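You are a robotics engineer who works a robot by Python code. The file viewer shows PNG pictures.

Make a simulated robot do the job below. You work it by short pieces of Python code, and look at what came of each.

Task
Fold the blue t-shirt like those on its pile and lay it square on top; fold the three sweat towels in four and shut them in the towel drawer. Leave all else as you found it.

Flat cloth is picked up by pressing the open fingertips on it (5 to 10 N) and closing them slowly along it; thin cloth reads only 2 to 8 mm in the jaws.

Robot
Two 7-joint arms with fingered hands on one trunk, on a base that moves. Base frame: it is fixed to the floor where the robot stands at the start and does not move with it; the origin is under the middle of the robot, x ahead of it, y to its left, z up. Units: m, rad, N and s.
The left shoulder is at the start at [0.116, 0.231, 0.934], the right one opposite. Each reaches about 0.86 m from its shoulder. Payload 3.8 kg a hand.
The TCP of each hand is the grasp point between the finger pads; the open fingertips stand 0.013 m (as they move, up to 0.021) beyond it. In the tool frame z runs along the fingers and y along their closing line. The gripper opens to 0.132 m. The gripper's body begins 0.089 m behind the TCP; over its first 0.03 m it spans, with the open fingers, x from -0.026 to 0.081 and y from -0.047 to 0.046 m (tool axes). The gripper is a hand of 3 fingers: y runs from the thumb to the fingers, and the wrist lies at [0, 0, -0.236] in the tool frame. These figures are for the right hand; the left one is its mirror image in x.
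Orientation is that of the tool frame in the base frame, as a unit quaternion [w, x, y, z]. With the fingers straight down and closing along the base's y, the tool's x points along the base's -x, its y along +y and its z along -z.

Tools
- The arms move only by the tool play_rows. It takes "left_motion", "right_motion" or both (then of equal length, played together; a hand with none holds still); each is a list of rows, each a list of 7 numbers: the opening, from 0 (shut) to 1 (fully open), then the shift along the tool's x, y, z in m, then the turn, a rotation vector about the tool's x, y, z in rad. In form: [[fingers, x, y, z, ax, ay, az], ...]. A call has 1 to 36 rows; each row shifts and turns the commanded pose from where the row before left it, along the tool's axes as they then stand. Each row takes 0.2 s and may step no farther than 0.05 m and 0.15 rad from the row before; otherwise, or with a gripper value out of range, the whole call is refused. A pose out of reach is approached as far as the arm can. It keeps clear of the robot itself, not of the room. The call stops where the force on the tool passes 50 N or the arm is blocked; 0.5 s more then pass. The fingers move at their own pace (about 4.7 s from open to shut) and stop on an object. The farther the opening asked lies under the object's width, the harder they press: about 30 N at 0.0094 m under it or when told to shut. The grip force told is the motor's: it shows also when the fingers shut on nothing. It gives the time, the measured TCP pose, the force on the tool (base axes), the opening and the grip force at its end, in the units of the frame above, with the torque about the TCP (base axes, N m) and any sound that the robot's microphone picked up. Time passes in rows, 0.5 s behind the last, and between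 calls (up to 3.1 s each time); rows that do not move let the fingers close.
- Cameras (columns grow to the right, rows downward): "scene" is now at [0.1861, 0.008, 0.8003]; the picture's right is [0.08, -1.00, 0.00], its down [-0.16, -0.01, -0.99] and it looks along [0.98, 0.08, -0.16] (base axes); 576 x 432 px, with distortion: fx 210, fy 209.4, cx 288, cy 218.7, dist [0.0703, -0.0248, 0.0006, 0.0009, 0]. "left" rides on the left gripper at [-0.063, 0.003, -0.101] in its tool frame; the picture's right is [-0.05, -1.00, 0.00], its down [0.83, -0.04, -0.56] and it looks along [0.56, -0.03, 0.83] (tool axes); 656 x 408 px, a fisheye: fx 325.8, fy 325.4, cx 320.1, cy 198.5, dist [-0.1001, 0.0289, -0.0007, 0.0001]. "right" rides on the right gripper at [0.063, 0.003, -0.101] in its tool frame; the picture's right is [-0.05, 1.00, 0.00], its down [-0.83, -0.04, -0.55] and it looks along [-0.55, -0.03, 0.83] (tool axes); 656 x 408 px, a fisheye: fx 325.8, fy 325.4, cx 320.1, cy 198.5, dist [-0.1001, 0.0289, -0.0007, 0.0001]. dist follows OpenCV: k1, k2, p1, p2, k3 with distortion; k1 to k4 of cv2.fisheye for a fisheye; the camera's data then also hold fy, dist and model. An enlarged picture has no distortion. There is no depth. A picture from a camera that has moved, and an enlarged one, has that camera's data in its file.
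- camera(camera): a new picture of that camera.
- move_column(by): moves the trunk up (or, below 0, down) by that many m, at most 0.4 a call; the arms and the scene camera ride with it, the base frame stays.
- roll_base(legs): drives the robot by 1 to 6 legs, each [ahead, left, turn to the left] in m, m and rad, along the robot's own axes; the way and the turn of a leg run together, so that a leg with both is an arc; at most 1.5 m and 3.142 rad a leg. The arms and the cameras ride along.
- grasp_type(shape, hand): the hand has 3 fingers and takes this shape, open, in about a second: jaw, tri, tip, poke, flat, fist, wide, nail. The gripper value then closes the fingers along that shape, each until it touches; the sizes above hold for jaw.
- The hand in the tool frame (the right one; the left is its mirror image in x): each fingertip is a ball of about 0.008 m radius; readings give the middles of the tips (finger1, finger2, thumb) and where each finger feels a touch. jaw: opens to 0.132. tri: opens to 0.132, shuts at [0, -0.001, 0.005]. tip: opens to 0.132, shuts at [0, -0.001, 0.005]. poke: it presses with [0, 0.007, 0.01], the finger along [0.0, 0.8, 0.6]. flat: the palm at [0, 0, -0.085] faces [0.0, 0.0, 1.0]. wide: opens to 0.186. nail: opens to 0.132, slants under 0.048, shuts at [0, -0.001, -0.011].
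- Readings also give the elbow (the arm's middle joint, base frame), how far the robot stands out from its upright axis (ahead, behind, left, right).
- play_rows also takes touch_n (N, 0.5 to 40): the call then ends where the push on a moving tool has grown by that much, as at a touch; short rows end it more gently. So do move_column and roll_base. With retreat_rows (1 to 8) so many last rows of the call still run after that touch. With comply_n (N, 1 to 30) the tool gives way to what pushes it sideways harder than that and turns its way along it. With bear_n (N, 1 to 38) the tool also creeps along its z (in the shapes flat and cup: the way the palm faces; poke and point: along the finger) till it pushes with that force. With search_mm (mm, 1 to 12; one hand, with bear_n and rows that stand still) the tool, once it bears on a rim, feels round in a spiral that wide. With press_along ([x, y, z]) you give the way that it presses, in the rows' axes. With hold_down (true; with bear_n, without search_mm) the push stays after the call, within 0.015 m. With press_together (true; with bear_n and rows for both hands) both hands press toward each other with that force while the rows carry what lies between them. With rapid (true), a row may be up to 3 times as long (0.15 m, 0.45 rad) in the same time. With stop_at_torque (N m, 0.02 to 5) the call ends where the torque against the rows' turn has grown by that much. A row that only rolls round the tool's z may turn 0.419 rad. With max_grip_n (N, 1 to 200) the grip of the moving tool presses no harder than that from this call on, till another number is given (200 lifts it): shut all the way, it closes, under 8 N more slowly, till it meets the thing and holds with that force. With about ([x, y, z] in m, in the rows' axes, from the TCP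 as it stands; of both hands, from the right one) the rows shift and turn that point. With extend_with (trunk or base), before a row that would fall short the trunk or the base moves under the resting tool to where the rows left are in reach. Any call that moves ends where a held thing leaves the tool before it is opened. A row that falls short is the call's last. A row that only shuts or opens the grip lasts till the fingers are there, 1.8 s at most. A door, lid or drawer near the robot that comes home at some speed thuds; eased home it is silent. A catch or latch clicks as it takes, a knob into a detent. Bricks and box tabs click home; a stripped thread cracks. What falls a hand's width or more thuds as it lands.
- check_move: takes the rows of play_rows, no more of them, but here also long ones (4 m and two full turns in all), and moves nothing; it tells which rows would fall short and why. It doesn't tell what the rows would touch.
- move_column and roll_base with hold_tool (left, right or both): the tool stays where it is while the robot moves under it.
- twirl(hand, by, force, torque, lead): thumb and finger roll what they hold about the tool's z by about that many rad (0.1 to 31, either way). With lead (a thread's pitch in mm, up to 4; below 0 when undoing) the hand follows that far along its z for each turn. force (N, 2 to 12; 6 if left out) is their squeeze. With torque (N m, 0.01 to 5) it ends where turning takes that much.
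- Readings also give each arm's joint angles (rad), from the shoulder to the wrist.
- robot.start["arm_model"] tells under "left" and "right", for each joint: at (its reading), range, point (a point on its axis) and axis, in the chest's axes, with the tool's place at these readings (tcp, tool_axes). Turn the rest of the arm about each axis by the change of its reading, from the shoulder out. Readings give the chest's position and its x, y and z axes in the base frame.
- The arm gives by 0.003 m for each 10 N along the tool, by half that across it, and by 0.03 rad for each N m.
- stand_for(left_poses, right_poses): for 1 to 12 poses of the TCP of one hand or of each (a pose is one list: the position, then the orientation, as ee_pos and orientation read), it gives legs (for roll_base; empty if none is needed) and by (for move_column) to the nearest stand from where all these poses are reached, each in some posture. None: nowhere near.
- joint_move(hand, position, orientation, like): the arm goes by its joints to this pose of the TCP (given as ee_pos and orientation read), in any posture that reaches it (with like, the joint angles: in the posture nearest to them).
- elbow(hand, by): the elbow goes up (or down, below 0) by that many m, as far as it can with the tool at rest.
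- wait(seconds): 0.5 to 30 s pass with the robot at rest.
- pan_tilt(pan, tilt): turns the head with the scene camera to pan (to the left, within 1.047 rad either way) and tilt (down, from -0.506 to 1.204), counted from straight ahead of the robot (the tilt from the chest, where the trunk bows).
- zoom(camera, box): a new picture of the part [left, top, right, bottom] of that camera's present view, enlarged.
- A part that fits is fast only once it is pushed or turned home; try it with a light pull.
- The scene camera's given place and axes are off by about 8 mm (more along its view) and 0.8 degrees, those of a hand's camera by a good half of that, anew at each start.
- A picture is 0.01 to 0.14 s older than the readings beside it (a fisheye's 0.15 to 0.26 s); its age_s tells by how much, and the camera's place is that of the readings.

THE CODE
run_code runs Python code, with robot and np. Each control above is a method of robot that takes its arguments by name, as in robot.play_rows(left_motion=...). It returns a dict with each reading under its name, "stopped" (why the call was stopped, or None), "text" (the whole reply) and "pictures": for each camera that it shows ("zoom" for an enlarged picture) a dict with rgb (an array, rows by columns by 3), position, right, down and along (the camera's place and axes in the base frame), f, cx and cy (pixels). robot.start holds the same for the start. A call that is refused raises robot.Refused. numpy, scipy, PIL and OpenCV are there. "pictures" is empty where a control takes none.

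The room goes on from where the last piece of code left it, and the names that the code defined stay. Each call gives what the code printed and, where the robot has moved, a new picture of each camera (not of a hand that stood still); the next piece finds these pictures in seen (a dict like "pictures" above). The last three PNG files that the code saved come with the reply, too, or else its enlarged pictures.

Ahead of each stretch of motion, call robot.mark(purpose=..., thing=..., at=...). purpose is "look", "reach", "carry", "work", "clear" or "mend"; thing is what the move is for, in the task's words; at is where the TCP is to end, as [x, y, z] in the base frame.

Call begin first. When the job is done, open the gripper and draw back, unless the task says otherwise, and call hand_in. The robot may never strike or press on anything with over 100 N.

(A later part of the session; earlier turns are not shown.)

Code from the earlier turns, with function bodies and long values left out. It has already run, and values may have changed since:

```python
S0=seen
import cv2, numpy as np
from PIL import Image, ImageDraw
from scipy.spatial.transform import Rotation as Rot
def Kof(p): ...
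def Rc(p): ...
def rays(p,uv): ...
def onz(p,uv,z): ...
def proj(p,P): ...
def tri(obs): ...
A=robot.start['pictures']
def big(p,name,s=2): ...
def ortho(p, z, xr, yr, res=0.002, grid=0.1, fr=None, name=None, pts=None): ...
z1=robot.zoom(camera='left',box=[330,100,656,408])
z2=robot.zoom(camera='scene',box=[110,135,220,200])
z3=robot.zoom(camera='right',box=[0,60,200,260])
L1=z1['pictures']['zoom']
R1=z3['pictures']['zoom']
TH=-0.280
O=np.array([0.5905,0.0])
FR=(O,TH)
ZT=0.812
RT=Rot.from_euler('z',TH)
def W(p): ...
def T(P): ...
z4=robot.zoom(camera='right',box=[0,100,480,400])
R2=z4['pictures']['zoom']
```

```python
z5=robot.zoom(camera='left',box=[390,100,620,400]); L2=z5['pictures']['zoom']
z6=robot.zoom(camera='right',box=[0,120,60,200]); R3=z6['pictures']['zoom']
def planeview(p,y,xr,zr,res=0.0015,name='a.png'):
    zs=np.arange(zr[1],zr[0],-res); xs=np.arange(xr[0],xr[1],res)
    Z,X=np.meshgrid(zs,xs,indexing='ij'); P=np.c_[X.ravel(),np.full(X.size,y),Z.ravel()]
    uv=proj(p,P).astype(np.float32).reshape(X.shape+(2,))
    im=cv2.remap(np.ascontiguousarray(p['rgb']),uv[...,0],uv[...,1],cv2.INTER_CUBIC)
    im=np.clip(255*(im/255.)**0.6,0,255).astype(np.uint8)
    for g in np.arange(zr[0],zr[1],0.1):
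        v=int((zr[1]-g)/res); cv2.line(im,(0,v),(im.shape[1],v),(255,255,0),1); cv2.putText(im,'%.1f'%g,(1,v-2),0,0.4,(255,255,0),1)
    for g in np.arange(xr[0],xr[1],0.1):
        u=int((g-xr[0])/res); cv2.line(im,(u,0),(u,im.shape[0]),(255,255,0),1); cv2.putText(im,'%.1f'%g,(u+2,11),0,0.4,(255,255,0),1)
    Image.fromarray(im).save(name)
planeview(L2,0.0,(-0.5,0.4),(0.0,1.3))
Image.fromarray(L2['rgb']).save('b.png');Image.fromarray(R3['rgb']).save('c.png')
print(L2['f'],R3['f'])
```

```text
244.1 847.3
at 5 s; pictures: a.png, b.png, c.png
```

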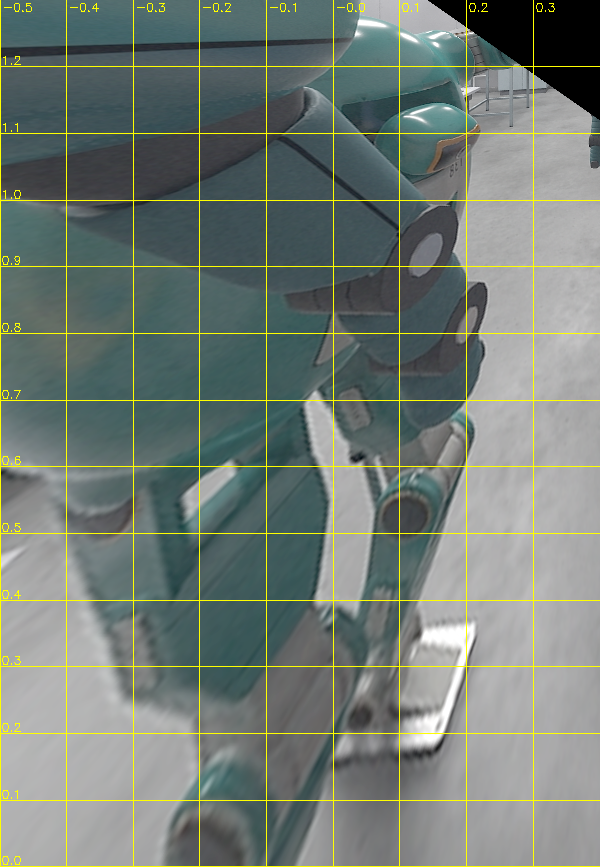

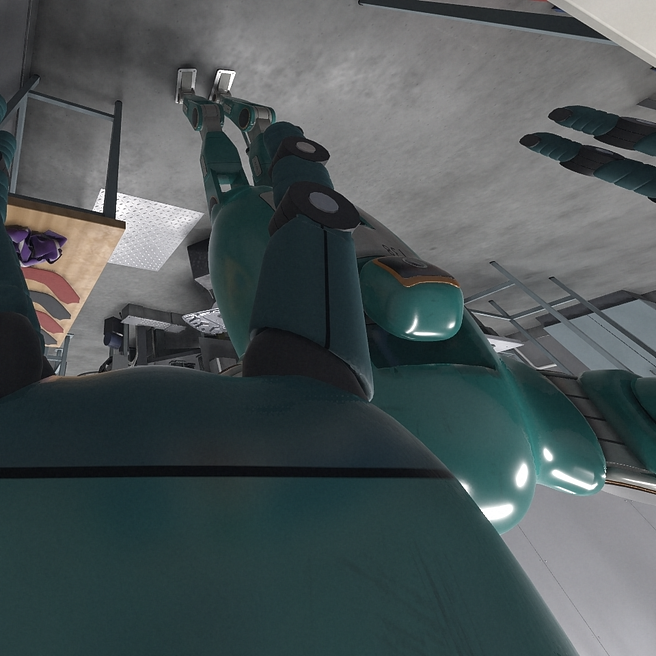

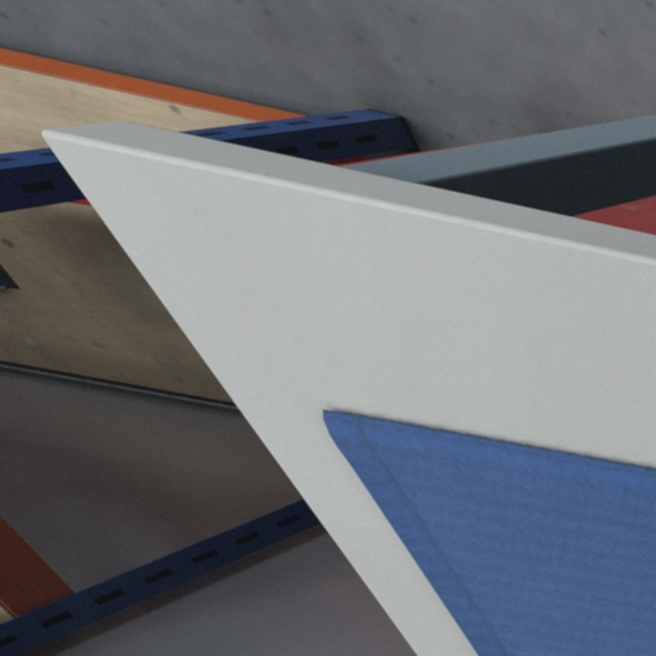

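```python
print('rack foot',T(onz(R3,[(415,150),(375,112)],0.0)))
print('table corner',T(onz(R3,[(43,131),(655,258),(415,655)],ZT)))
print('hem',T(onz(R3,[(324,410),(655,467),(478,655)],ZT+0.003)))
print('left wall',T(onz(L1,[(277,140),(270,220),(263,290)],0.0)))
print('rear table feet',T(onz(L1,[(268,294),(319,309)],0.0)))
robot.mark(purpose='look',thing='room right of the table',at=[0.44,0.02,1.10])
r=robot.pan_tilt(pan=-0.75,tilt=0.5)
```

```text
rack foot [[ 0.35   -1.5569  0.    ]
 [ 0.3089 -1.5833  0.    ]]
table corner [[-0.0028 -0.6828  0.812 ]
 [-0.0026 -0.4454  0.812 ]
 [ 0.3076 -0.6888  0.812 ]]
hem [[ 0.1208 -0.6385  0.815 ]
 [ 0.119  -0.485   0.815 ]
 [ 0.2943 -0.6452  0.815 ]]
left wall [[ 0.0861  0.7504  0.    ]
 [-0.2838  0.7399  0.    ]
 [-0.7918  0.7326  0.    ]]
rear table feet [[-0.814   0.6885  0.    ]
 [-0.8089  0.2333  0.    ]]
at 7 s; pictures: scene
```

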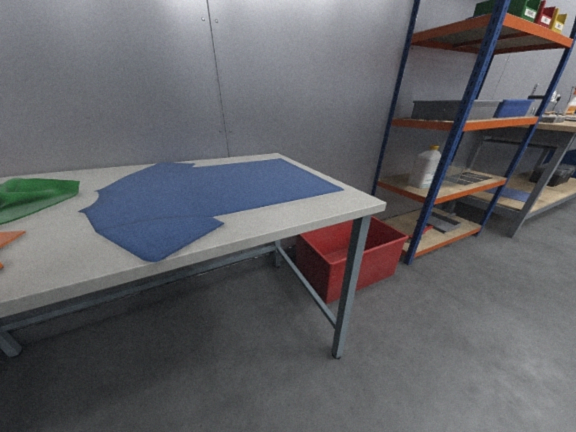

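```python
S1=seen
za=robot.zoom(camera='left',box=[0,0,656,408]); L3=za['pictures']['zoom']; print(L3['f'],L3['cx'],L3['rgb'].shape)
ortho(L3,0.848,(-0.1,0.5),(0.1,0.8),res=0.001,fr=FR,name='o1.png');
ortho(z2['pictures']['zoom'],0.855,(-0.1,0.5),(0.1,0.8),res=0.001,fr=FR,name='o2.png');
Image.fromarray(L3['rgb']).save('a.png')
```

```text
152.9 327.8 (656, 656, 3)
at 7 s; pictures: o1.png, o2.png, a.png
```

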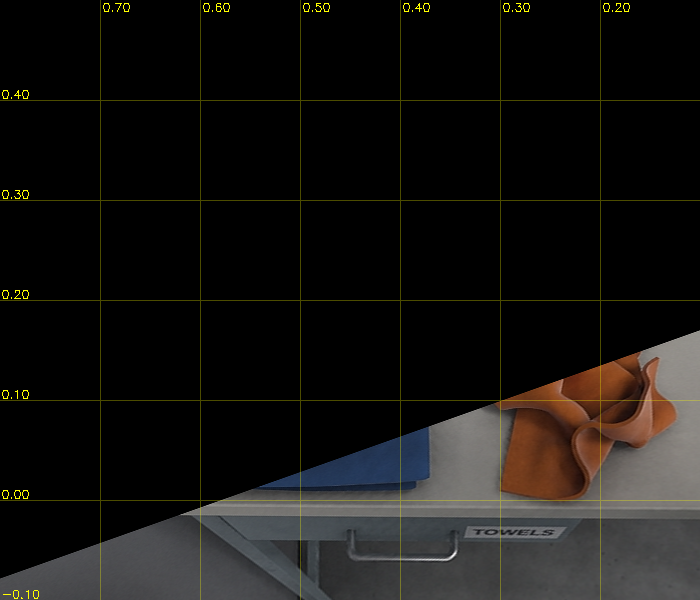

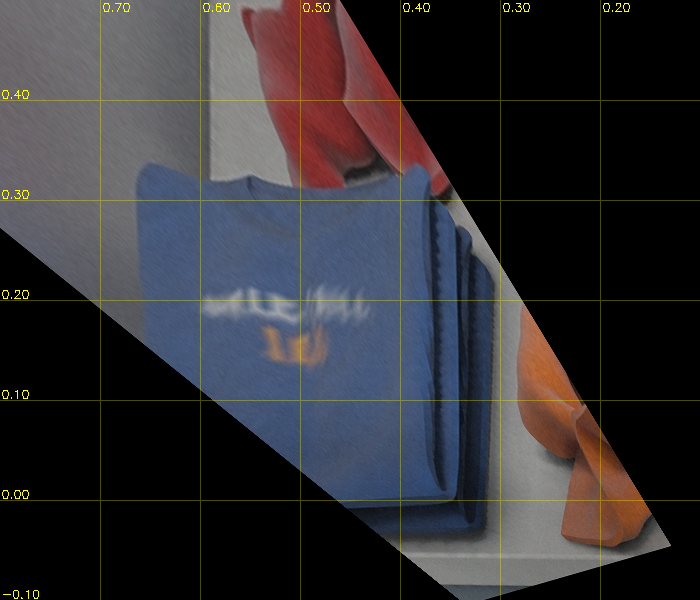

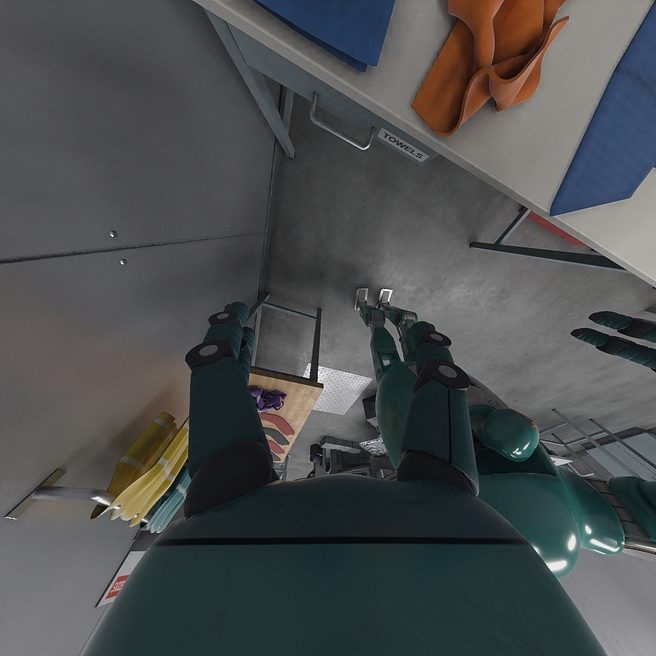

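```python
from scipy.spatial.transform import Slerp
from scipy.interpolate import PchipInterpolator
ST=dict(r)
def upd(r):
    ST.update({k:v for k,v in r.items() if k not in('pictures',)}); return r
def ori(yaw,pitch=0,roll=0):
    a=np.radians(yaw); y=np.array([np.cos(a),np.sin(a),0]); z=np.array([0,0,-1.]); x=np.cross(y,z)
    return Rot.from_euler('x',np.radians(roll))*Rot.from_euler('y',-np.radians(pitch))*Rot.from_matrix(np.array([x,y,z]).T)
def cur(h):
    q=ST[h+'_orientation']; return T(ST[h+'_ee_pos']), RT.inv()*Rot.from_quat([q[1],q[2],q[3],q[0]])
OP={'left':1.0,'right':1.0}
def pose7(p,R):
    q=(RT*R).as_quat(); return list(W(p))+[q[3],q[0],q[1],q[2]]
def dense(h,wps,start=None,smooth=True):
    p0,R0=start or cur(h); P=[p0];Rs=[R0];G=[OP[h]]
    for w in wps:
        P.append(np.array(w[0],float) if w[0] is not None else P[-1]); Rs.append(w[1] if len(w)>1 and w[1] is not None else Rs[-1]); G.append(w[2] if len(w)>2 and w[2] is not None else G[-1])
    return np.array(P),Rs,np.array(G)
def plan(left=None,right=None,step=0.035,rstep=0.12,smooth=True,starts={}):
    D={h:dense(h,w,starts.get(h)) for h,w in(('left',left),('right',right)) if w is not None}
    n=len(next(iter(D.values()))[0]); seg=np.zeros(n-1)
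    for h,(P,Rs,G) in D.items():
        for i in range(n-1):
            seg[i]=max(seg[i],np.linalg.norm(P[i+1]-P[i])/step,(Rs[i].inv()*Rs[i+1]).magnitude()/rstep,0.05)
    t=np.r_[0,np.cumsum(seg)]; N=max(1,int(np.ceil(t[-1]-1e-6)))
    while True:
        ts=np.linspace(0,t[-1],N+1); out={}; ok=True
        for h,(P,Rs,G) in D.items():
            pp=PchipInterpolator(t,P)(ts) if smooth and n>2 else np.array([np.interp(ts,t,P[:,k]) for k in range(3)]).T
            rr=Slerp(t,Rot.concatenate(Rs))(np.clip(ts,0,t[-1])); rows=[]
            for i in range(N):
                d=rr[i].inv().apply(pp[i+1]-pp[i]); w=(rr[i].inv()*rr[i+1]).as_rotvec()
                if np.linalg.norm(d)>0.049 or np.linalg.norm(w)>0.148: ok=False
                k=min(np.searchsorted(t,ts[i+1]-1e-9),n-1)
                rows.append([float(G[k])]+list(map(float,d))+list(map(float,w)))
            out[h+'_motion']=rows
        if ok: return out
        N+=1
def show(r=None):
    for h in('left','right'):
        p,R=cur(h); m=R.as_matrix()
        print(h,'p',np.round(p,3),'y',np.round(m[:,1],2),'z',np.round(m[:,2],2),'F',np.round(RT.inv().apply(ST[h+'_wrist_force']),1),'w',ST[h+'_grip_width'],'gf',ST[h+'_grasp_force'],'q',np.round(ST[h+'_joint angles'],2))
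    b=ST['robot x, y, heading']; print('base',np.round(T([b[0],b[1],0])[:2],3),round(b[2]-TH,3),'t',ST['t'],'stopped',ST['stopped'])
    if r is not None:
        for l in r['text'].split('\n'):
            k=l.split(':')[0]
            if not any(k.endswith(e) for e in('ee_pos','orientation','wrist_force','moment','grip_width','grasp_force','shape','fingertips','joint angles','elbow','heading','stands out','chest position','chest axes','pan, tilt','(down, up)')) and k!='t': print('  >',l)
def play(m,**kw):
    N=len(next(iter(m.values())))
    nch=int(np.ceil(N/36)); sz=int(np.ceil(N/nch))
    for i in range(0,N,sz):
        r=upd(robot.play_rows(**{k:v[i:i+sz] for k,v in m.items()},**kw))
        for k,v in m.items(): OP[k[:-7]]=v[i:i+sz][-1][0]
        if r['stopped']: break
    return r
def go(left=None,right=None,step=0.035,rstep=0.12,smooth=True,quiet=False,**kw):
    r=play(plan(left,right,step,rstep,smooth),**kw)
    if not quiet: show(r)
    return r
def chk(left=None,right=None,starts={}):
    m=plan(left,right,0.045,0.14); N=len(next(iter(m.values())))
    if N>36:
        print('long',N); 
        m={}
        for h,w in(('left',left),('right',right)):
            if w is None: continue
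            P,Rs,G=dense(h,w); m[h+'_motion']=[[float(G[i+1])]+list(map(float,Rs[i].inv().apply(P[i+1]-P[i])))+list(map(float,(Rs[i].inv()*Rs[i+1]).as_rotvec())) for i in range(len(P)-1)]
    print(N,robot.check_move(**m)['text'])
def base():
    b=ST['robot x, y, heading']; return T([b[0],b[1],0])[:2], b[2]-TH
def drive(u,v,hd=0.0,**kw):
    p,a=base(); d=np.array([u,v])-p; dt=hd-a
    am=a+dt/2; c,s=np.cos(am),np.sin(am); k=1 if abs(dt)<1e-4 else (dt/2)/np.sin(dt/2)
    leg=[float(k*(c*d[0]+s*d[1])),float(k*(-s*d[0]+c*d[1])),float(dt)]
    r=upd(robot.roll_base(legs=[leg],**kw)); show(r); return r
def mark(purpose,thing,p): robot.mark(purpose=purpose,thing=thing,at=[float(x) for x in W(p)])
show()
mark('reach','blue t-shirt',(0.04,-0.37,1.10))
drive(-0.40,-0.39,0.0)
r=upd(robot.pan_tilt(pan=0.0,tilt=0.62))
```

```text
left p [-0.247  0.356  1.151] y [-0.28  0.96 -0.01] z [ 0.   -0.01 -1.  ] F [ 0.2  0.5 -0.2] w 0.1318 gf 0.1 q [ 1.58  1.46 -1.01  1.48 -1.35  1.92 -1.13]
right p [-0.152 -0.023  1.102] y [-0.27  0.96 -0.01] z [-0.   -0.01 -1.  ] F [0.2 0.1 0.1] w 0.1318 gf 0.1 q [ 1.77  0.49 -1.01  1.44  1.66 -1.87 -0.23]
base [-0.569 -0.163] 0.282 t 6.6 stopped None
left p [0.053 0.018 1.151] y [-0.    1.   -0.01] z [-0.   -0.01 -1.  ] F [0. 0. 0.] w 0.1318 gf 0.1 q [ 1.58  1.46 -1.01  1.48 -1.35  1.92 -1.13]
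right p [ 0.04  -0.372  1.102] y [ 0.    1.   -0.01] z [-0.   -0.01 -1.  ] F [-0.3 -0.2  0.2] w 0.1318 gf 0.1 q [ 1.77  0.49 -1.01  1.44  1.66 -1.87 -0.23]
base [-0.401 -0.392] 0.0 t 9.8 stopped None
at 11 s; pictures: scene, right, left
```

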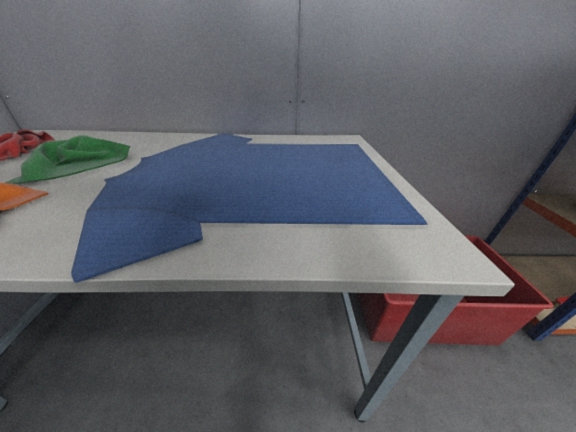

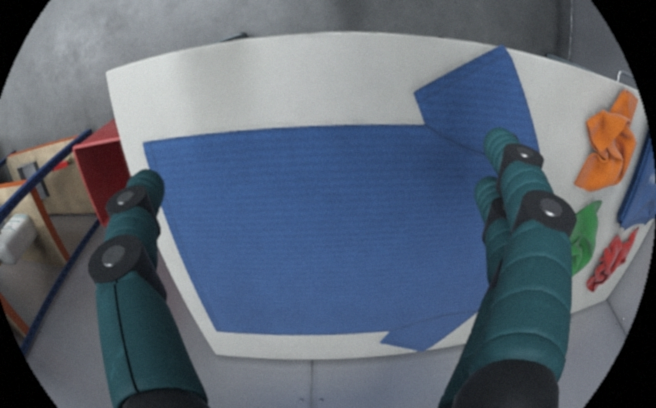

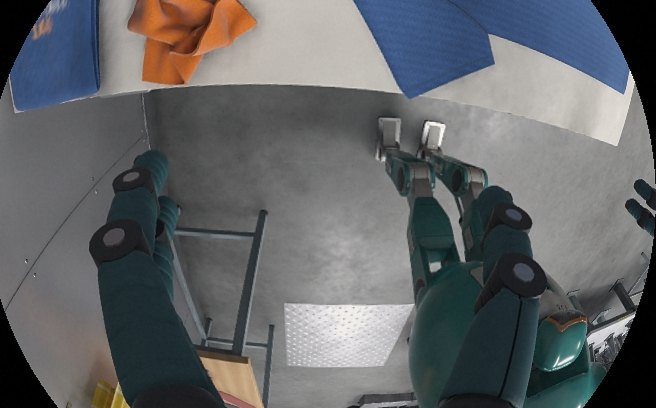

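```python
S2=seen
L4=robot.zoom(camera='left',box=[0,0,656,408])['pictures']['zoom']
ortho(L4,0.848,(-0.1,0.5),(0.0,0.8),res=0.001,fr=FR,name='o1.png');
ortho(S2['right'],ZT,(-0.1,0.8),(-0.75,0.2),res=0.001,fr=FR,name='o2.png');
ortho(L4,ZT,(-0.1,0.6),(-0.75,0.4),res=0.001,fr=FR,name='o3.png');
for nm,a,b,c in [('tip',(410,98),(503,46),(75,280)),('sleeve low',(494,64),(414,93),(202,239)),('hem',(626,94),(144,143),(427,224)),('corner',(617,146),(106,72),(514,286))]:
    X,e=tri([(S2['left'],a),(S2['right'],b)]); print(nm,T(X),e,proj(S2['scene'],X)-c)
```

```text
tip [ 0.001  -0.1209  0.8034] [array([ 0.3, -0.5]), array([ 0.3, -0.5])] [[18.0979  3.6806]]
sleeve low [ 0.082  -0.2552  0.8042] [array([ 0.2, -0.2]), array([ 0.1, -0.3])] [[7.6657 4.1746]]
hem [ 0.1269 -0.6431  0.8166] [array([-1.5,  1.1]), array([-1. ,  3.5])] [[-2.736  -1.5226]]
corner [ 0.0001 -0.6927  0.8056] [array([-0.4,  0.5]), array([-0.4,  1.2])] [[-5.2708 -1.8355]]
at 11 s; pictures: o1.png, o2.png, o3.png
```

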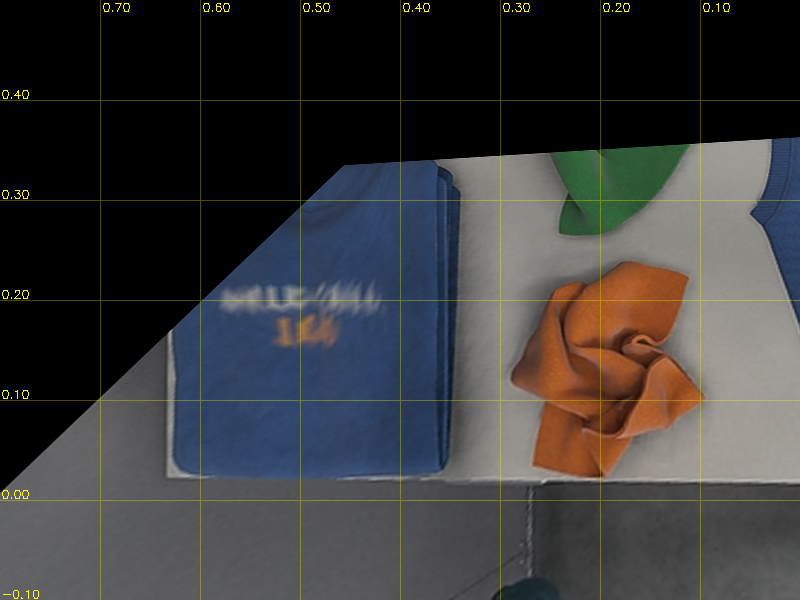

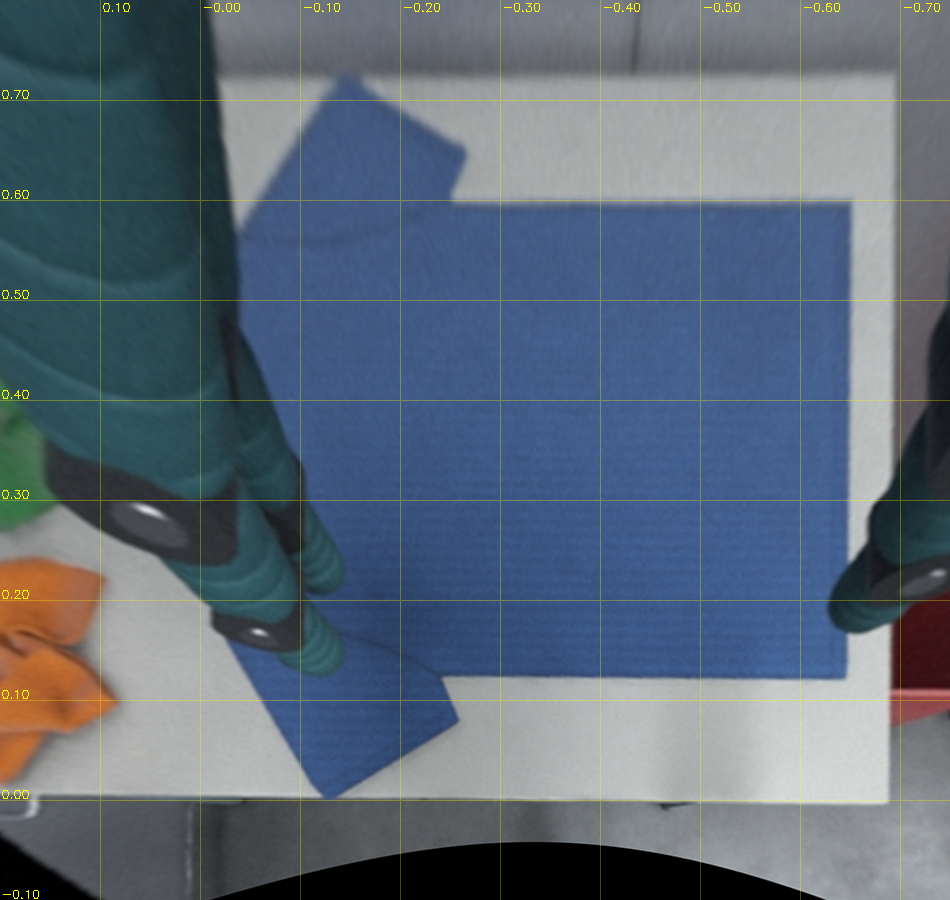

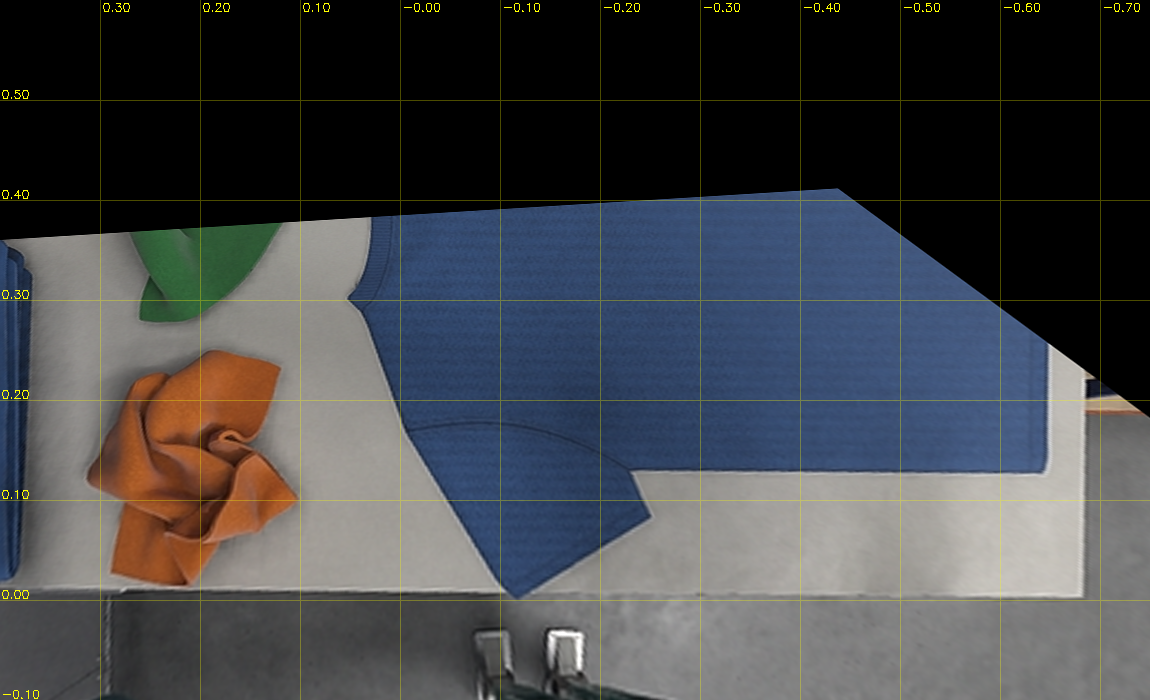

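```python
ZT=0.804
gl=np.array([0.056,-0.167]); gr=np.array([0.148,-0.618])
Lw=[((*gl,0.87),ori(211),0.40)]; Rw=[((*gr,0.87),ori(0),0.40)]
chk(Lw+[((*gl,0.82),),((gl[0]-0.2,gl[1],0.85),)],Rw+[((*gr,0.82),),((gr[0]-0.2,gr[1],0.85),)])
```

```text
33 every row is in reach
left fingertips at the last pose, as now bent (base frame): [[0.331, -0.128, 0.845], [0.337, -0.151, 0.845], [0.478, -0.101, 0.846]]
right fingertips at the last pose, as now bent (base frame): [[0.444, -0.588, 0.845], [0.437, -0.611, 0.845], [0.297, -0.558, 0.846]]
at 11 s; pictures: scene
```

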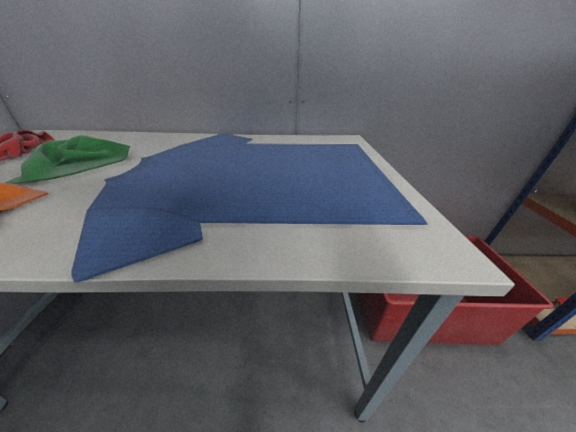

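```python
mark('reach','blue t-shirt',(*gl,0.85))
Lw=[((*gl,0.85),ori(211),0.40)]; Rw=[((*gr,0.85),ori(0),0.40)]
r=go(Lw,Rw); print(ST['left_fingertips'],ST['right_fingertips'],ST['stands out'],ST['left_elbow'],ST['right_elbow'])
def tips(h):
    p,R=cur(h); return p+R.apply(np.array(ST[h+'_fingertips']))
print(tips('left'),tips('right'))
```

```text
left p [ 0.057 -0.168  0.85 ] y [-0.86 -0.51 -0.  ] z [-0.  0. -1.] F [-0.1  0.1 -0.1] w 0.0515 gf 0.1 q [ 1.25  1.04 -1.27  1.74 -1.72  1.38  1.51]
right p [ 0.148 -0.618  0.85 ] y [ 1.  0. -0.] z [-0. -0. -1.] F [-0.1  0.2 -0.3] w 0.053 gf 0.1 q [ 1.33  0.84 -1.25  1.28  1.47 -1.4   0.7 ]
base [-0.401 -0.392] 0.0 t 15.4 stopped None
  > left joints allow a turn about the tool's z of: [4.538, -1.396]
  > right joints allow a turn about the tool's z of: [2.269, -3.665]
[[-0.0121, 0.0329, 0.0046], [0.0118, 0.0342, 0.0053], [0.0, -0.0355, 0.0052]] [[0.0127, 0.0342, 0.0048], [-0.0116, 0.0344, 0.0052], [-0.0008, -0.036, 0.0038]] [0.62, 0.28, 0.52, 0.46] [0.4799, 0.09, 1.1489] [0.2841, -0.728, 1.1399]
[[ 0.0223 -0.1741  0.8458]
 [ 0.0335 -0.1953  0.8451]
 [ 0.0871 -0.1493  0.8452]] [[ 0.1821 -0.6049  0.845 ]
 [ 0.1823 -0.6292  0.8446]
 [ 0.1119 -0.6185  0.8462]]
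at 15 s; pictures: scene, right, left
```

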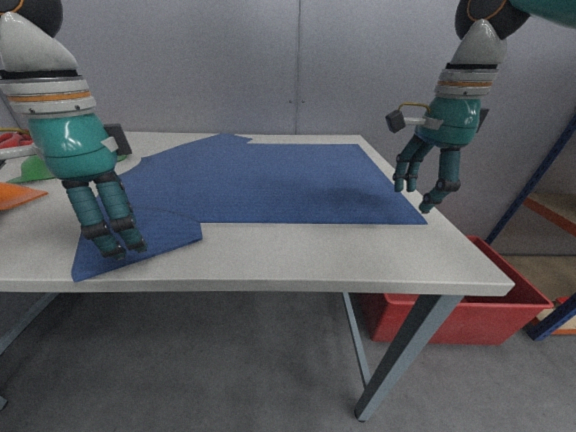

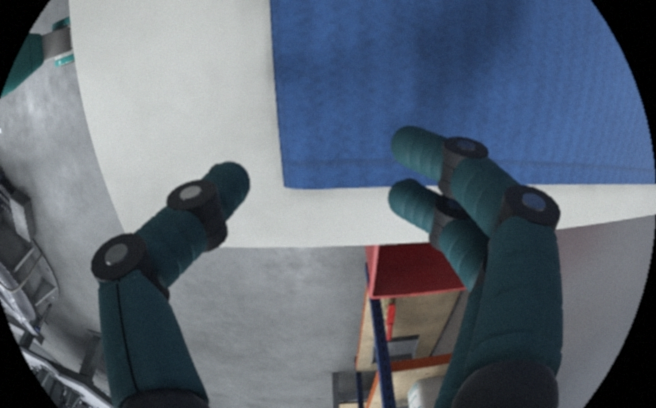

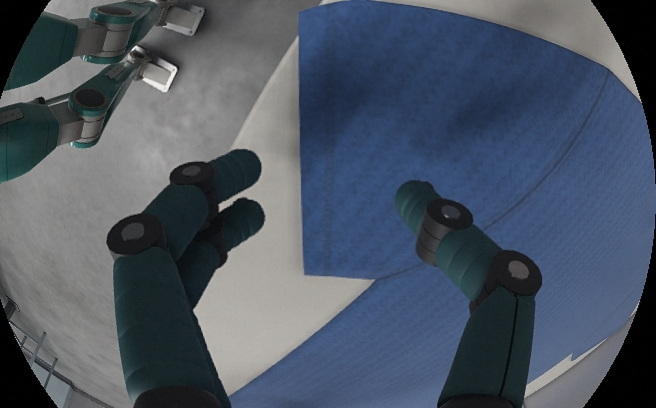

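```python
def both(z=None,half=0.15,res=0.0005,name='o.png',pics=None,hands=('left','right'),grid=0.05):
    pics=pics or seen; ims=[]
    for h in hands:
        p,_=cur(h)
        ortho(pics[h],z or ZT,(p[0]-half,p[0]+half),(p[1]-half,p[1]+half),res=res,grid=grid,fr=FR,name='tmp_%s.jpg'%h,pts=tips(h))
        ims.append(np.array(Image.open('tmp_%s.jpg'%h)))
    hh=min(i.shape[0] for i in ims)
    Image.fromarray(np.hstack([i[:hh] for i in ims])).save(name)
both()
X,e=tri([(seen['right'],(284,187)),(S2['right'],(144,143))]);print(T(X),e)
X,e=tri([(seen['left'],(304,274)),(S2['left'],(494,64))]);print(T(X),e)
```

```text
[ 0.1263 -0.6462  0.8034] [array([-0.4,  3.6]), array([ 1.1, -0.2])]
[ 0.0857 -0.2329  0.8319] [array([-6.3,  5.3]), array([-2.4, -1.9])]
at 15 s; pictures: o.png
```

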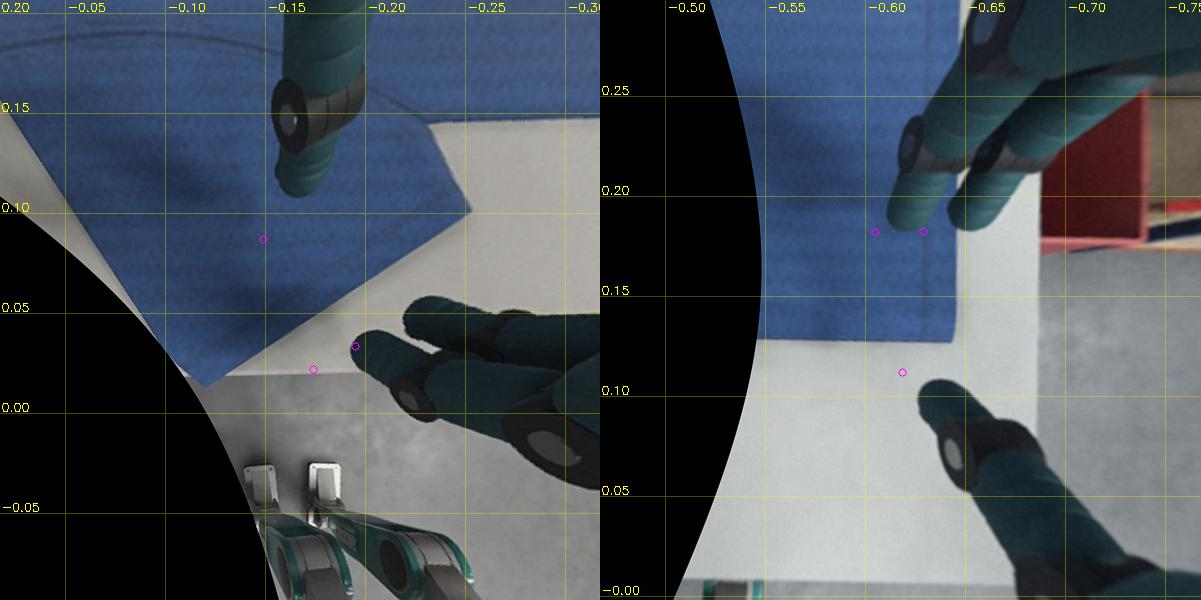

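```python
S3=seen
from scipy.optimize import least_squares
from scipy.ndimage import map_coordinates, gaussian_filter
CAL={c:np.zeros(6) for c in('scene','left','right')}
def adj(p,c,x=None,off=None):
    x=CAL[c] if x is None else x
    R=Rc(p); q=dict(p); R2=R@Rot.from_rotvec(x[3:]).as_matrix()
    q['position']=np.array(p['position'])+R@x[:3]+(0 if off is None else off); q['right'],q['down'],q['along']=R2.T
    return q
def Wn(P):
    P=RT.apply(np.array(P,float)); P[...,:2]+=O; return P
poly=np.array([[0.127,-0.646],[0.128,-0.238],[0.082,-0.255],[0.0,-0.12],[0.168,-0.01],[0.565,-0.02],[0.735,-0.13],[0.655,-0.26],[0.606,-0.243],[0.606,-0.65]])
edges=[(0,1),(1,2),(2,3),(3,4),(5,6),(6,7),(7,8),(8,9),(9,0)]
pics=[('scene',S0['scene']),('scene',z3 and S1['scene']),('scene',S2['scene']),('right',S0['right']),('right',R1),('right',R3),('left',L1),('left',S2['left']),('left',L4),('right',S2['right']),('left',S3['left']),('right',S3['right'])]
grp=[0,1,2,3,3,3,4,5,5,6,7,8]
def blue(p):
    a=p['rgb'].astype(float); return gaussian_filter((a[...,2]-a[...,0])/(a[...,2]+a[...,0]+10),0.6), gaussian_filter(a[...,0],0.6), (a[...,2]-a[...,1])/(a[...,2]+a[...,1]+10)
BL=[blue(p) for c,p in pics]
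def detect(q,bl,poly,z,rng):
    out=[]
    for ei,(i,j) in enumerate(edges):
        n=max(4,int(np.linalg.norm(poly[j]-poly[i])/0.012)); d=(poly[j]-poly[i]); L=np.linalg.norm(d); d=d/L; nr=np.array([d[1],-d[0]])
        for s in np.linspace(0.015,L-0.015,n):
            ts=np.linspace(-rng,rng,81); P=np.c_[poly[i]+d*s+ts[:,None]*nr,np.full(81,z)]
            uv=proj(q,Wn(P)); H_,W_=bl[0].shape
            if uv.min()<2 or uv[:,0].max()>W_-3 or uv[:,1].max()>H_-3: continue
            b=map_coordinates(bl[0],uv.T[::-1],order=1); rd=map_coordinates(bl[1],uv.T[::-1],order=1); bg=map_coordinates(bl[2],uv.T[::-1],order=1)
            if b[0]<b[-1]: b,rd,bg,uv=b[::-1],rd[::-1],bg[::-1],uv[::-1]
            if b[:5].mean()<0.15 or bg[:5].mean()<0.08 or abs(b[-5:].mean())>0.07 or rd[-5:].mean()<rd[:5].mean()+35: continue
            th=(rd[:5].mean()+rd[-5:].mean())/2; k=np.where((rd[:-1]<th)&(rd[1:]>=th))[0]
            if len(k)!=1: continue
            k=k[0]; f=(th-rd[k])/(rd[k+1]-rd[k]); out.append((ei,*(uv[k]+f*(uv[k+1]-uv[k]))))
    return np.array(out).reshape(-1,3)
tipobs={'right':(Wn(tips('right')),np.array([(412,147),(409,199),(230,182)])),'left':(Wn(tips('left')),np.array([(241,170),(244,217),(415,200)]))}
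for h in tipobs: print(h,proj(S3[h],tipobs[h][0])-tipobs[h][1])
names=['scene','left','right']
def unpack(x): return {c:x[6*i:6*i+6] for i,c in enumerate(names)}, x[18:45].reshape(9,3), x[45], x[46:].reshape(-1,2)
x=np.r_[np.zeros(45),0.805,poly.ravel()]
for rng in(0.035,0.02,0.015):
    cal,off,z,pl=unpack(x)
    obs=[detect(adj(p,c,cal[c],off[g]),bl,pl,z,rng*(1.5 if c=='scene' else 1)) for (c,p),bl,g in zip(pics,BL,grp)]
    def res(x,det=False):
        cal,off,z,pl=unpack(x); rs=[]
        for (c,p),o,g in zip(pics,obs,grp):
            if not len(o): rs.append(np.zeros(0)); continue
            q=adj(p,c,cal[c],off[g]); d=rays(q,o[:,1:]); E=np.array(edges)[o[:,0].astype(int)]
            a=Wn(np.c_[pl[E[:,0]],np.full(len(o),z)])-q['position']; b=Wn(np.c_[pl[E[:,1]],np.full(len(o),z)])-q['position']
            nn=np.cross(a,b); nn/=np.linalg.norm(nn,axis=1,keepdims=True); rs.append((nn*d).sum(1)/0.006)
        if det: return [(len(a),round(float(np.sqrt((a**2).mean())*6),1) if len(a) else 0) for a in rs]
        for h in tipobs: rs.append((proj(adj(S3[h],h,cal[h]),tipobs[h][0])-tipobs[h][1]).ravel()/2.5)
        for c in names:
            k=1 if c=='scene' else 0.6; rs+= [cal[c][:3]/(0.006*k),cal[c][3:]/(0.01*k)]
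        rs.append((off/np.array([0.0007]*3+[0.002]*6)[:,None]).ravel())
        return np.concatenate(rs)
    sol=least_squares(res,x,loss='soft_l1',x_scale=0.01); x=sol.x
    print(res(x,True))
cal,off,z,pl=unpack(x); print(cal,off,z,pl,sep='\n')
for h in tipobs: print(h,proj(adj(S3[h],h,cal[h]),tipobs[h][0])-tipobs[h][1])
```

```text
right [[ 0.3589  3.4968]
 [-1.8753  5.1529]
 [-0.6566  8.8455]]
left [[ -7.9886 -20.5167]
 [ -8.7824 -15.3587]
 [ -5.0652 -15.2512]]
[(74, 2.0), (104, 2.0), (105, 1.7), (119, 5.5), (78, 6.6), (24, 0.5), (26, 1.0), (65, 1.1), (74, 1.2), (142, 1.8), (40, 7.6), (23, 29.5)]
[(127, 1.0), (155, 0.9), (159, 1.0), (117, 2.4), (72, 3.1), (26, 0.5), (23, 1.0), (63, 1.5), (68, 1.6), (154, 2.2), (56, 4.3), (25, 1.4)]
[(130, 2.2), (155, 2.2), (159, 2.2), (111, 1.6), (86, 2.2), (27, 0.6), (35, 1.6), (68, 1.5), (80, 2.4), (145, 0.9), (50, 4.5), (26, 1.3)]
{'scene': array([-0.0022,  0.0018,  0.0187, -0.0079,  0.0094,  0.0005]), 'left': array([-0.0024, -0.0056, -0.0003,  0.0061, -0.0061,  0.0067]), 'right': array([-0.0011,  0.0014, -0.0006, -0.007 ,  0.0092,  0.0024])}
[[ 0.0001  0.      0.0001]
 [-0.     -0.0001 -0.0002]
 [-0.      0.0001  0.0001]
 [-0.0001  0.0012 -0.0004]
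 [-0.0005  0.0001 -0.0002]
 [-0.0005 -0.0006  0.0001]
 [ 0.0016  0.002   0.0027]
 [-0.0038 -0.0021 -0.0007]
 [ 0.0023 -0.0008 -0.0001]]
0.8037320740263653
[[ 0.1294 -0.6492]
 [ 0.1346 -0.2286]
 [ 0.0877 -0.2506]
 [-0.0014 -0.1081]
 [10.9017  6.2747]
 [ 4.2025 -2.3225]
 [ 0.7301 -0.1856]
 [ 0.6818 -0.2621]
 [ 0.6308 -0.2327]
 [ 0.6266 -0.6554]]
right [[-0.5415 -2.3313]
 [-2.7294 -0.7752]
 [-0.692   3.2514]]
left [[-0.3091 -3.1158]
 [-0.8635  0.8006]
 [ 2.3457  0.1691]]
at 15 s; pictures: none, as the robot has not moved
```

```python
x=np.r_[np.zeros(45),0.805,poly.ravel()]
x[6:12]=cal['left'];x[12:18]=cal['right']
for rng in(0.025,0.02,0.015,0.015):
    cal,off,z,pl=unpack(x)
    obs=[detect(adj(p,c,cal[c],off[g]),bl,pl,z,rng*(1.8 if c=='scene' else 1)) for (c,p),bl,g in zip(pics,BL,grp)]
    sol=least_squares(lambda x:np.r_[res(x),(x[46:]-poly.ravel())/0.01],x,loss='soft_l1',x_scale=0.01); x=sol.x
    print(res(x,True))
cal,off,z,pl=unpack(x); print(cal,off,z,pl,sep='\n')
for h in tipobs: print(h,proj(adj(S3[h],h,cal[h]),tipobs[h][0])-tipobs[h][1])
CAL=dict(cal)
def A_(pics): return {c:adj(p,c) for c,p in pics.items() if c in CAL}
both(pics=A_(S3))
```

```text
[(76, 2.1), (104, 2.1), (106, 2.4), (98, 4.1), (78, 4.4), (26, 0.7), (27, 0.8), (66, 1.3), (74, 1.4), (145, 1.6), (49, 4.0), (21, 1.5)]
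[(133, 1.0), (159, 1.1), (165, 1.3), (122, 2.8), (79, 3.5), (26, 0.5), (30, 1.0), (67, 1.6), (75, 1.8), (156, 0.9), (58, 4.3), (24, 1.6)]
[(141, 1.1), (167, 1.0), (169, 1.1), (124, 0.8), (80, 1.1), (26, 0.7), (31, 0.9), (67, 1.4), (75, 1.6), (161, 0.8), (48, 4.1), (26, 1.7)]
[(141, 1.1), (169, 1.0), (170, 1.1), (126, 0.8), (80, 1.0), (26, 0.6), (31, 1.0), (68, 1.5), (75, 1.6), (164, 0.8), (47, 4.0), (26, 1.7)]
{'scene': array([-0.0029,  0.0021,  0.0194, -0.0099,  0.0129,  0.0014]), 'left': array([-0.0019, -0.0053, -0.0004,  0.008 , -0.0092,  0.0073]), 'right': array([-0.0011,  0.0017, -0.0003, -0.0038,  0.0086,  0.0036])}
[[ 0.0002 -0.0001  0.    ]
 [-0.     -0.0002  0.0001]
 [-0.0003  0.0004 -0.0002]
 [ 0.0001  0.0006 -0.0006]
 [-0.0008 -0.0003  0.0003]
 [-0.0019 -0.0014  0.0001]
 [ 0.0012  0.0016  0.0018]
 [-0.0051 -0.0016 -0.0008]
 [ 0.001  -0.0002 -0.0002]]
0.8029808250434366
[[ 0.1276 -0.6492]
 [ 0.1333 -0.2298]
 [ 0.0864 -0.2512]
 [-0.0011 -0.1103]
 [ 0.1667 -0.0079]
 [ 0.5721  0.    ]
 [ 0.7623 -0.1227]
 [ 0.6794 -0.2619]
 [ 0.6258 -0.2333]
 [ 0.6206 -0.6555]]
right [[-0.0262 -2.2668]
 [-2.1571 -0.5267]
 [-0.4964  3.6476]]
left [[-0.6667 -3.3298]
 [-1.0873  0.6037]
 [ 2.0466 -0.1401]]
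at 15 s; pictures: o.png
```

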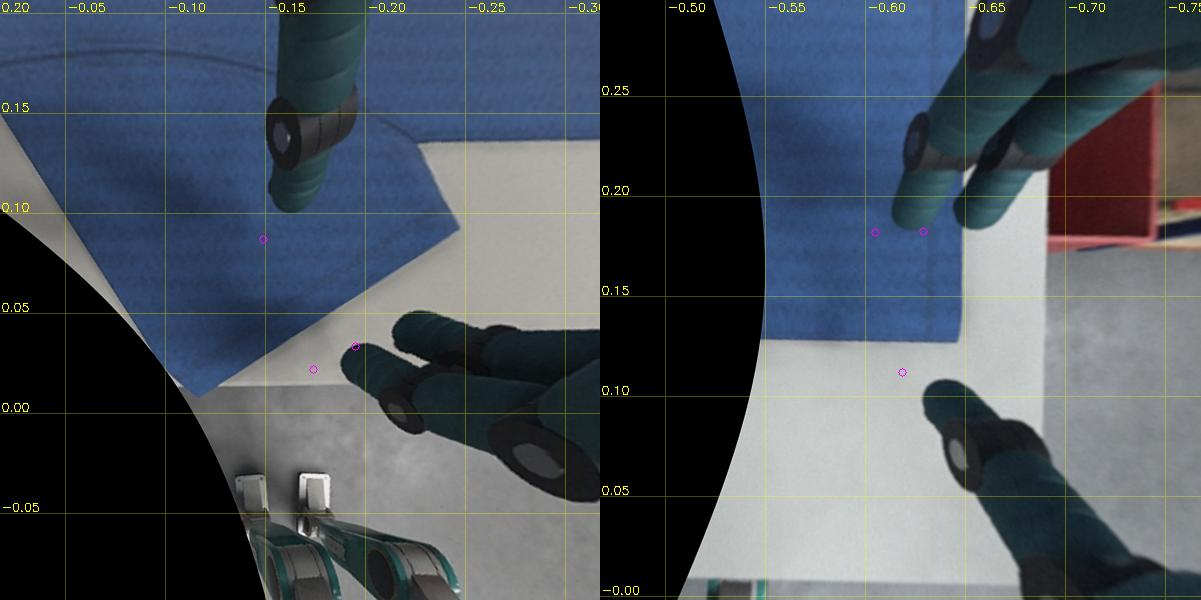

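```python
ZT=0.803
gl=np.array([0.064,-0.162]); gr=np.array([0.151,-0.618])
mark('reach','blue t-shirt',(*gl,0.817))
go([((*gl,0.824),ori(211))],[((*gr,0.824),ori(0))],step=0.012,quiet=True)
def still(g,n): return [[float(g),0,0,0,0,0,0] for _ in range(n)]
def pinch(hands,f=6,npress=3,nclose=10,**kw):
    m={}
    for h in hands:
        g=OP[h]; m[h+'_motion']=still(g,npress)+[[float(a),0,0,0,0,0,0] for a in np.linspace(g,0,nclose+1)[1:]]+still(0,3)
    r=play(m,bear_n=f,**kw); show(r); return r
r=play({'left_motion':still(0.4,3),'right_motion':still(0.4,3)},bear_n=6); show(r)
```

```text
left p [ 0.064 -0.162  0.818] y [-0.86 -0.51 -0.  ] z [ 0.01 -0.   -1.  ] F [-0.5  0.9  5.2] w 0.0515 gf 0.1 q [ 1.2   1.01 -1.28  1.68 -1.76  1.32  1.47]
right p [ 0.15  -0.618  0.817] y [1. 0. 0.] z [ 0.  0. -1.] F [0. 0. 0.] w 0.053 gf 0.0 q [ 1.28  0.8  -1.26  1.22  1.43 -1.35  0.67]
base [-0.401 -0.392] 0.0 t 17.5 stopped None
  > left_mean force: [0.09, 0.38, 1.56]
  > left_touch: [[-0.0146, 0.0353, 0.0145], [0.0084, 0.0347, 0.0155], -]
  > right_mean force: [0.01, -0.08, 0.19]
  > left joints allow a turn about the tool's z of: [4.363, -1.571]
  > right joints allow a turn about the tool's z of: [2.269, -3.665]
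at 18 s; pictures: scene, right, left
```

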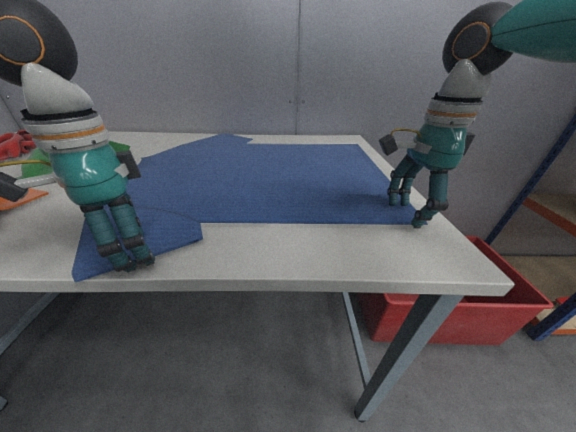

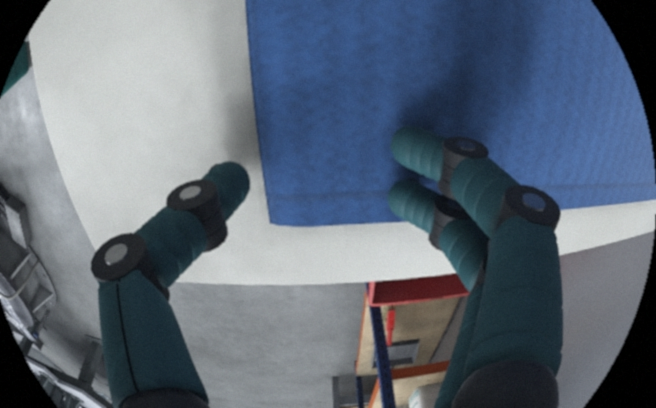

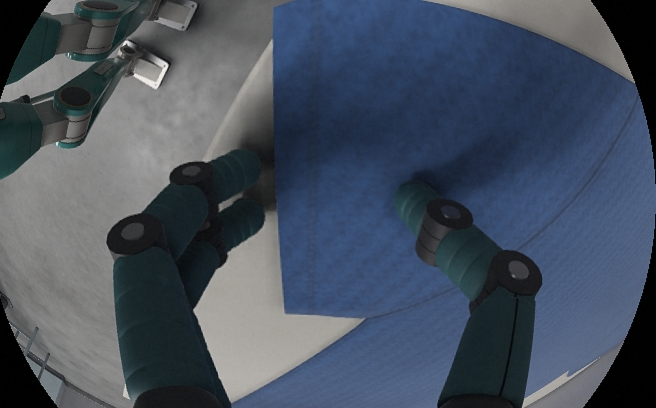

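```python
r=pinch(['left','right'],f=7,npress=5,nclose=12)
print(ST['left_fingertips'],ST['right_fingertips'])
```

```text
left p [ 0.064 -0.162  0.816] y [-0.86 -0.51 -0.  ] z [ 0.01 -0.   -1.  ] F [1.1 0.7 6.9] w 0.0066 gf 30.1 q [ 1.2   1.   -1.28  1.67 -1.77  1.31  1.47]
right p [ 0.152 -0.618  0.81 ] y [1.   0.   0.01] z [ 0.01  0.   -1.  ] F [0.4 0.1 6.9] w 0.0086 gf 29.8 q [ 1.27  0.79 -1.26  1.2   1.42 -1.34  0.67]
base [-0.401 -0.392] 0.0 t 25.5 stopped None
  > left_mean force: [0.12, 0.48, 6.67]
  > left_touch: [-, [0.0087, 0.0047, 0.0126], -]
  > right_mean force: [0.31, -0.3, 6.26]
  > left joints allow a turn about the tool's z of: [4.363, -1.571]
  > right joints allow a turn about the tool's z of: [2.269, -3.665]
[[-0.0127, 0.0074, 0.0037], [0.0119, 0.0078, 0.0026], [-0.0006, -0.0054, 0.0005]] [[0.0121, 0.0074, 0.0027], [-0.0125, 0.007, 0.0033], [0.0003, -0.0061, 0.0013]]
at 26 s; pictures: scene, right, left
```

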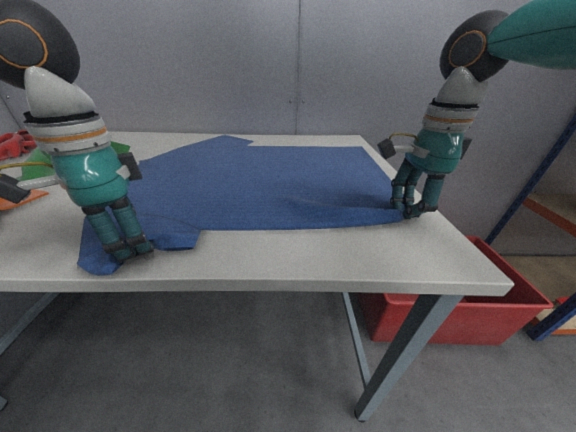

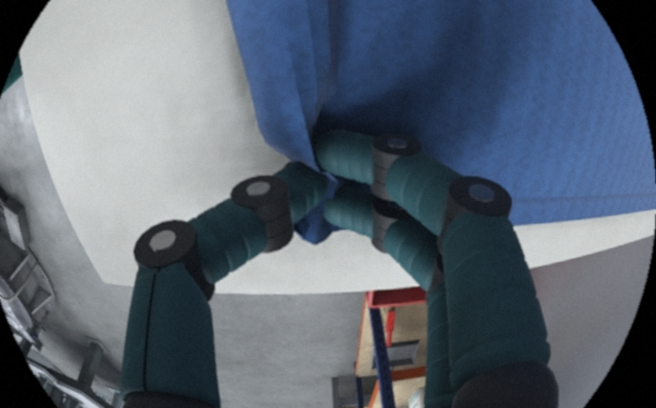

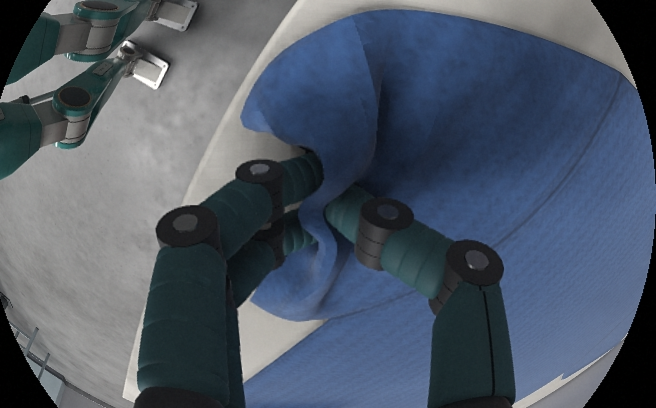

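```python
mark('work','blue t-shirt',(-0.12,-0.148,0.85))
r=go([((0.05,-0.155,0.84),ori(211)),((-0.12,-0.148,0.85),)],[((0.138,-0.618,0.835),ori(0)),((-0.032,-0.618,0.845),)],step=0.018)
```

```text
left p [-0.121 -0.149  0.847] y [-0.86 -0.52  0.01] z [-0.01  0.   -1.  ] F [ 0.2 -0.5 -0.3] w 0.0062 gf 30.4 q [ 1.06  1.34 -1.29  2.41 -1.9   1.33  1.89]
right p [-0.033 -0.618  0.842] y [ 1.   -0.   -0.01] z [-0.01 -0.   -1.  ] F [0.1 0.1 0.2] w 0.0078 gf 30.1 q [ 1.13  1.17 -1.25  2.09  1.33 -1.37  1.19]
base [-0.4   -0.392] 0.0 t 28.5 stopped None
  > left joints allow a turn about the tool's z of: [4.887, -1.222]
  > right joints allow a turn about the tool's z of: [2.094, -4.189]
at 29 s; pictures: scene, right, left
```

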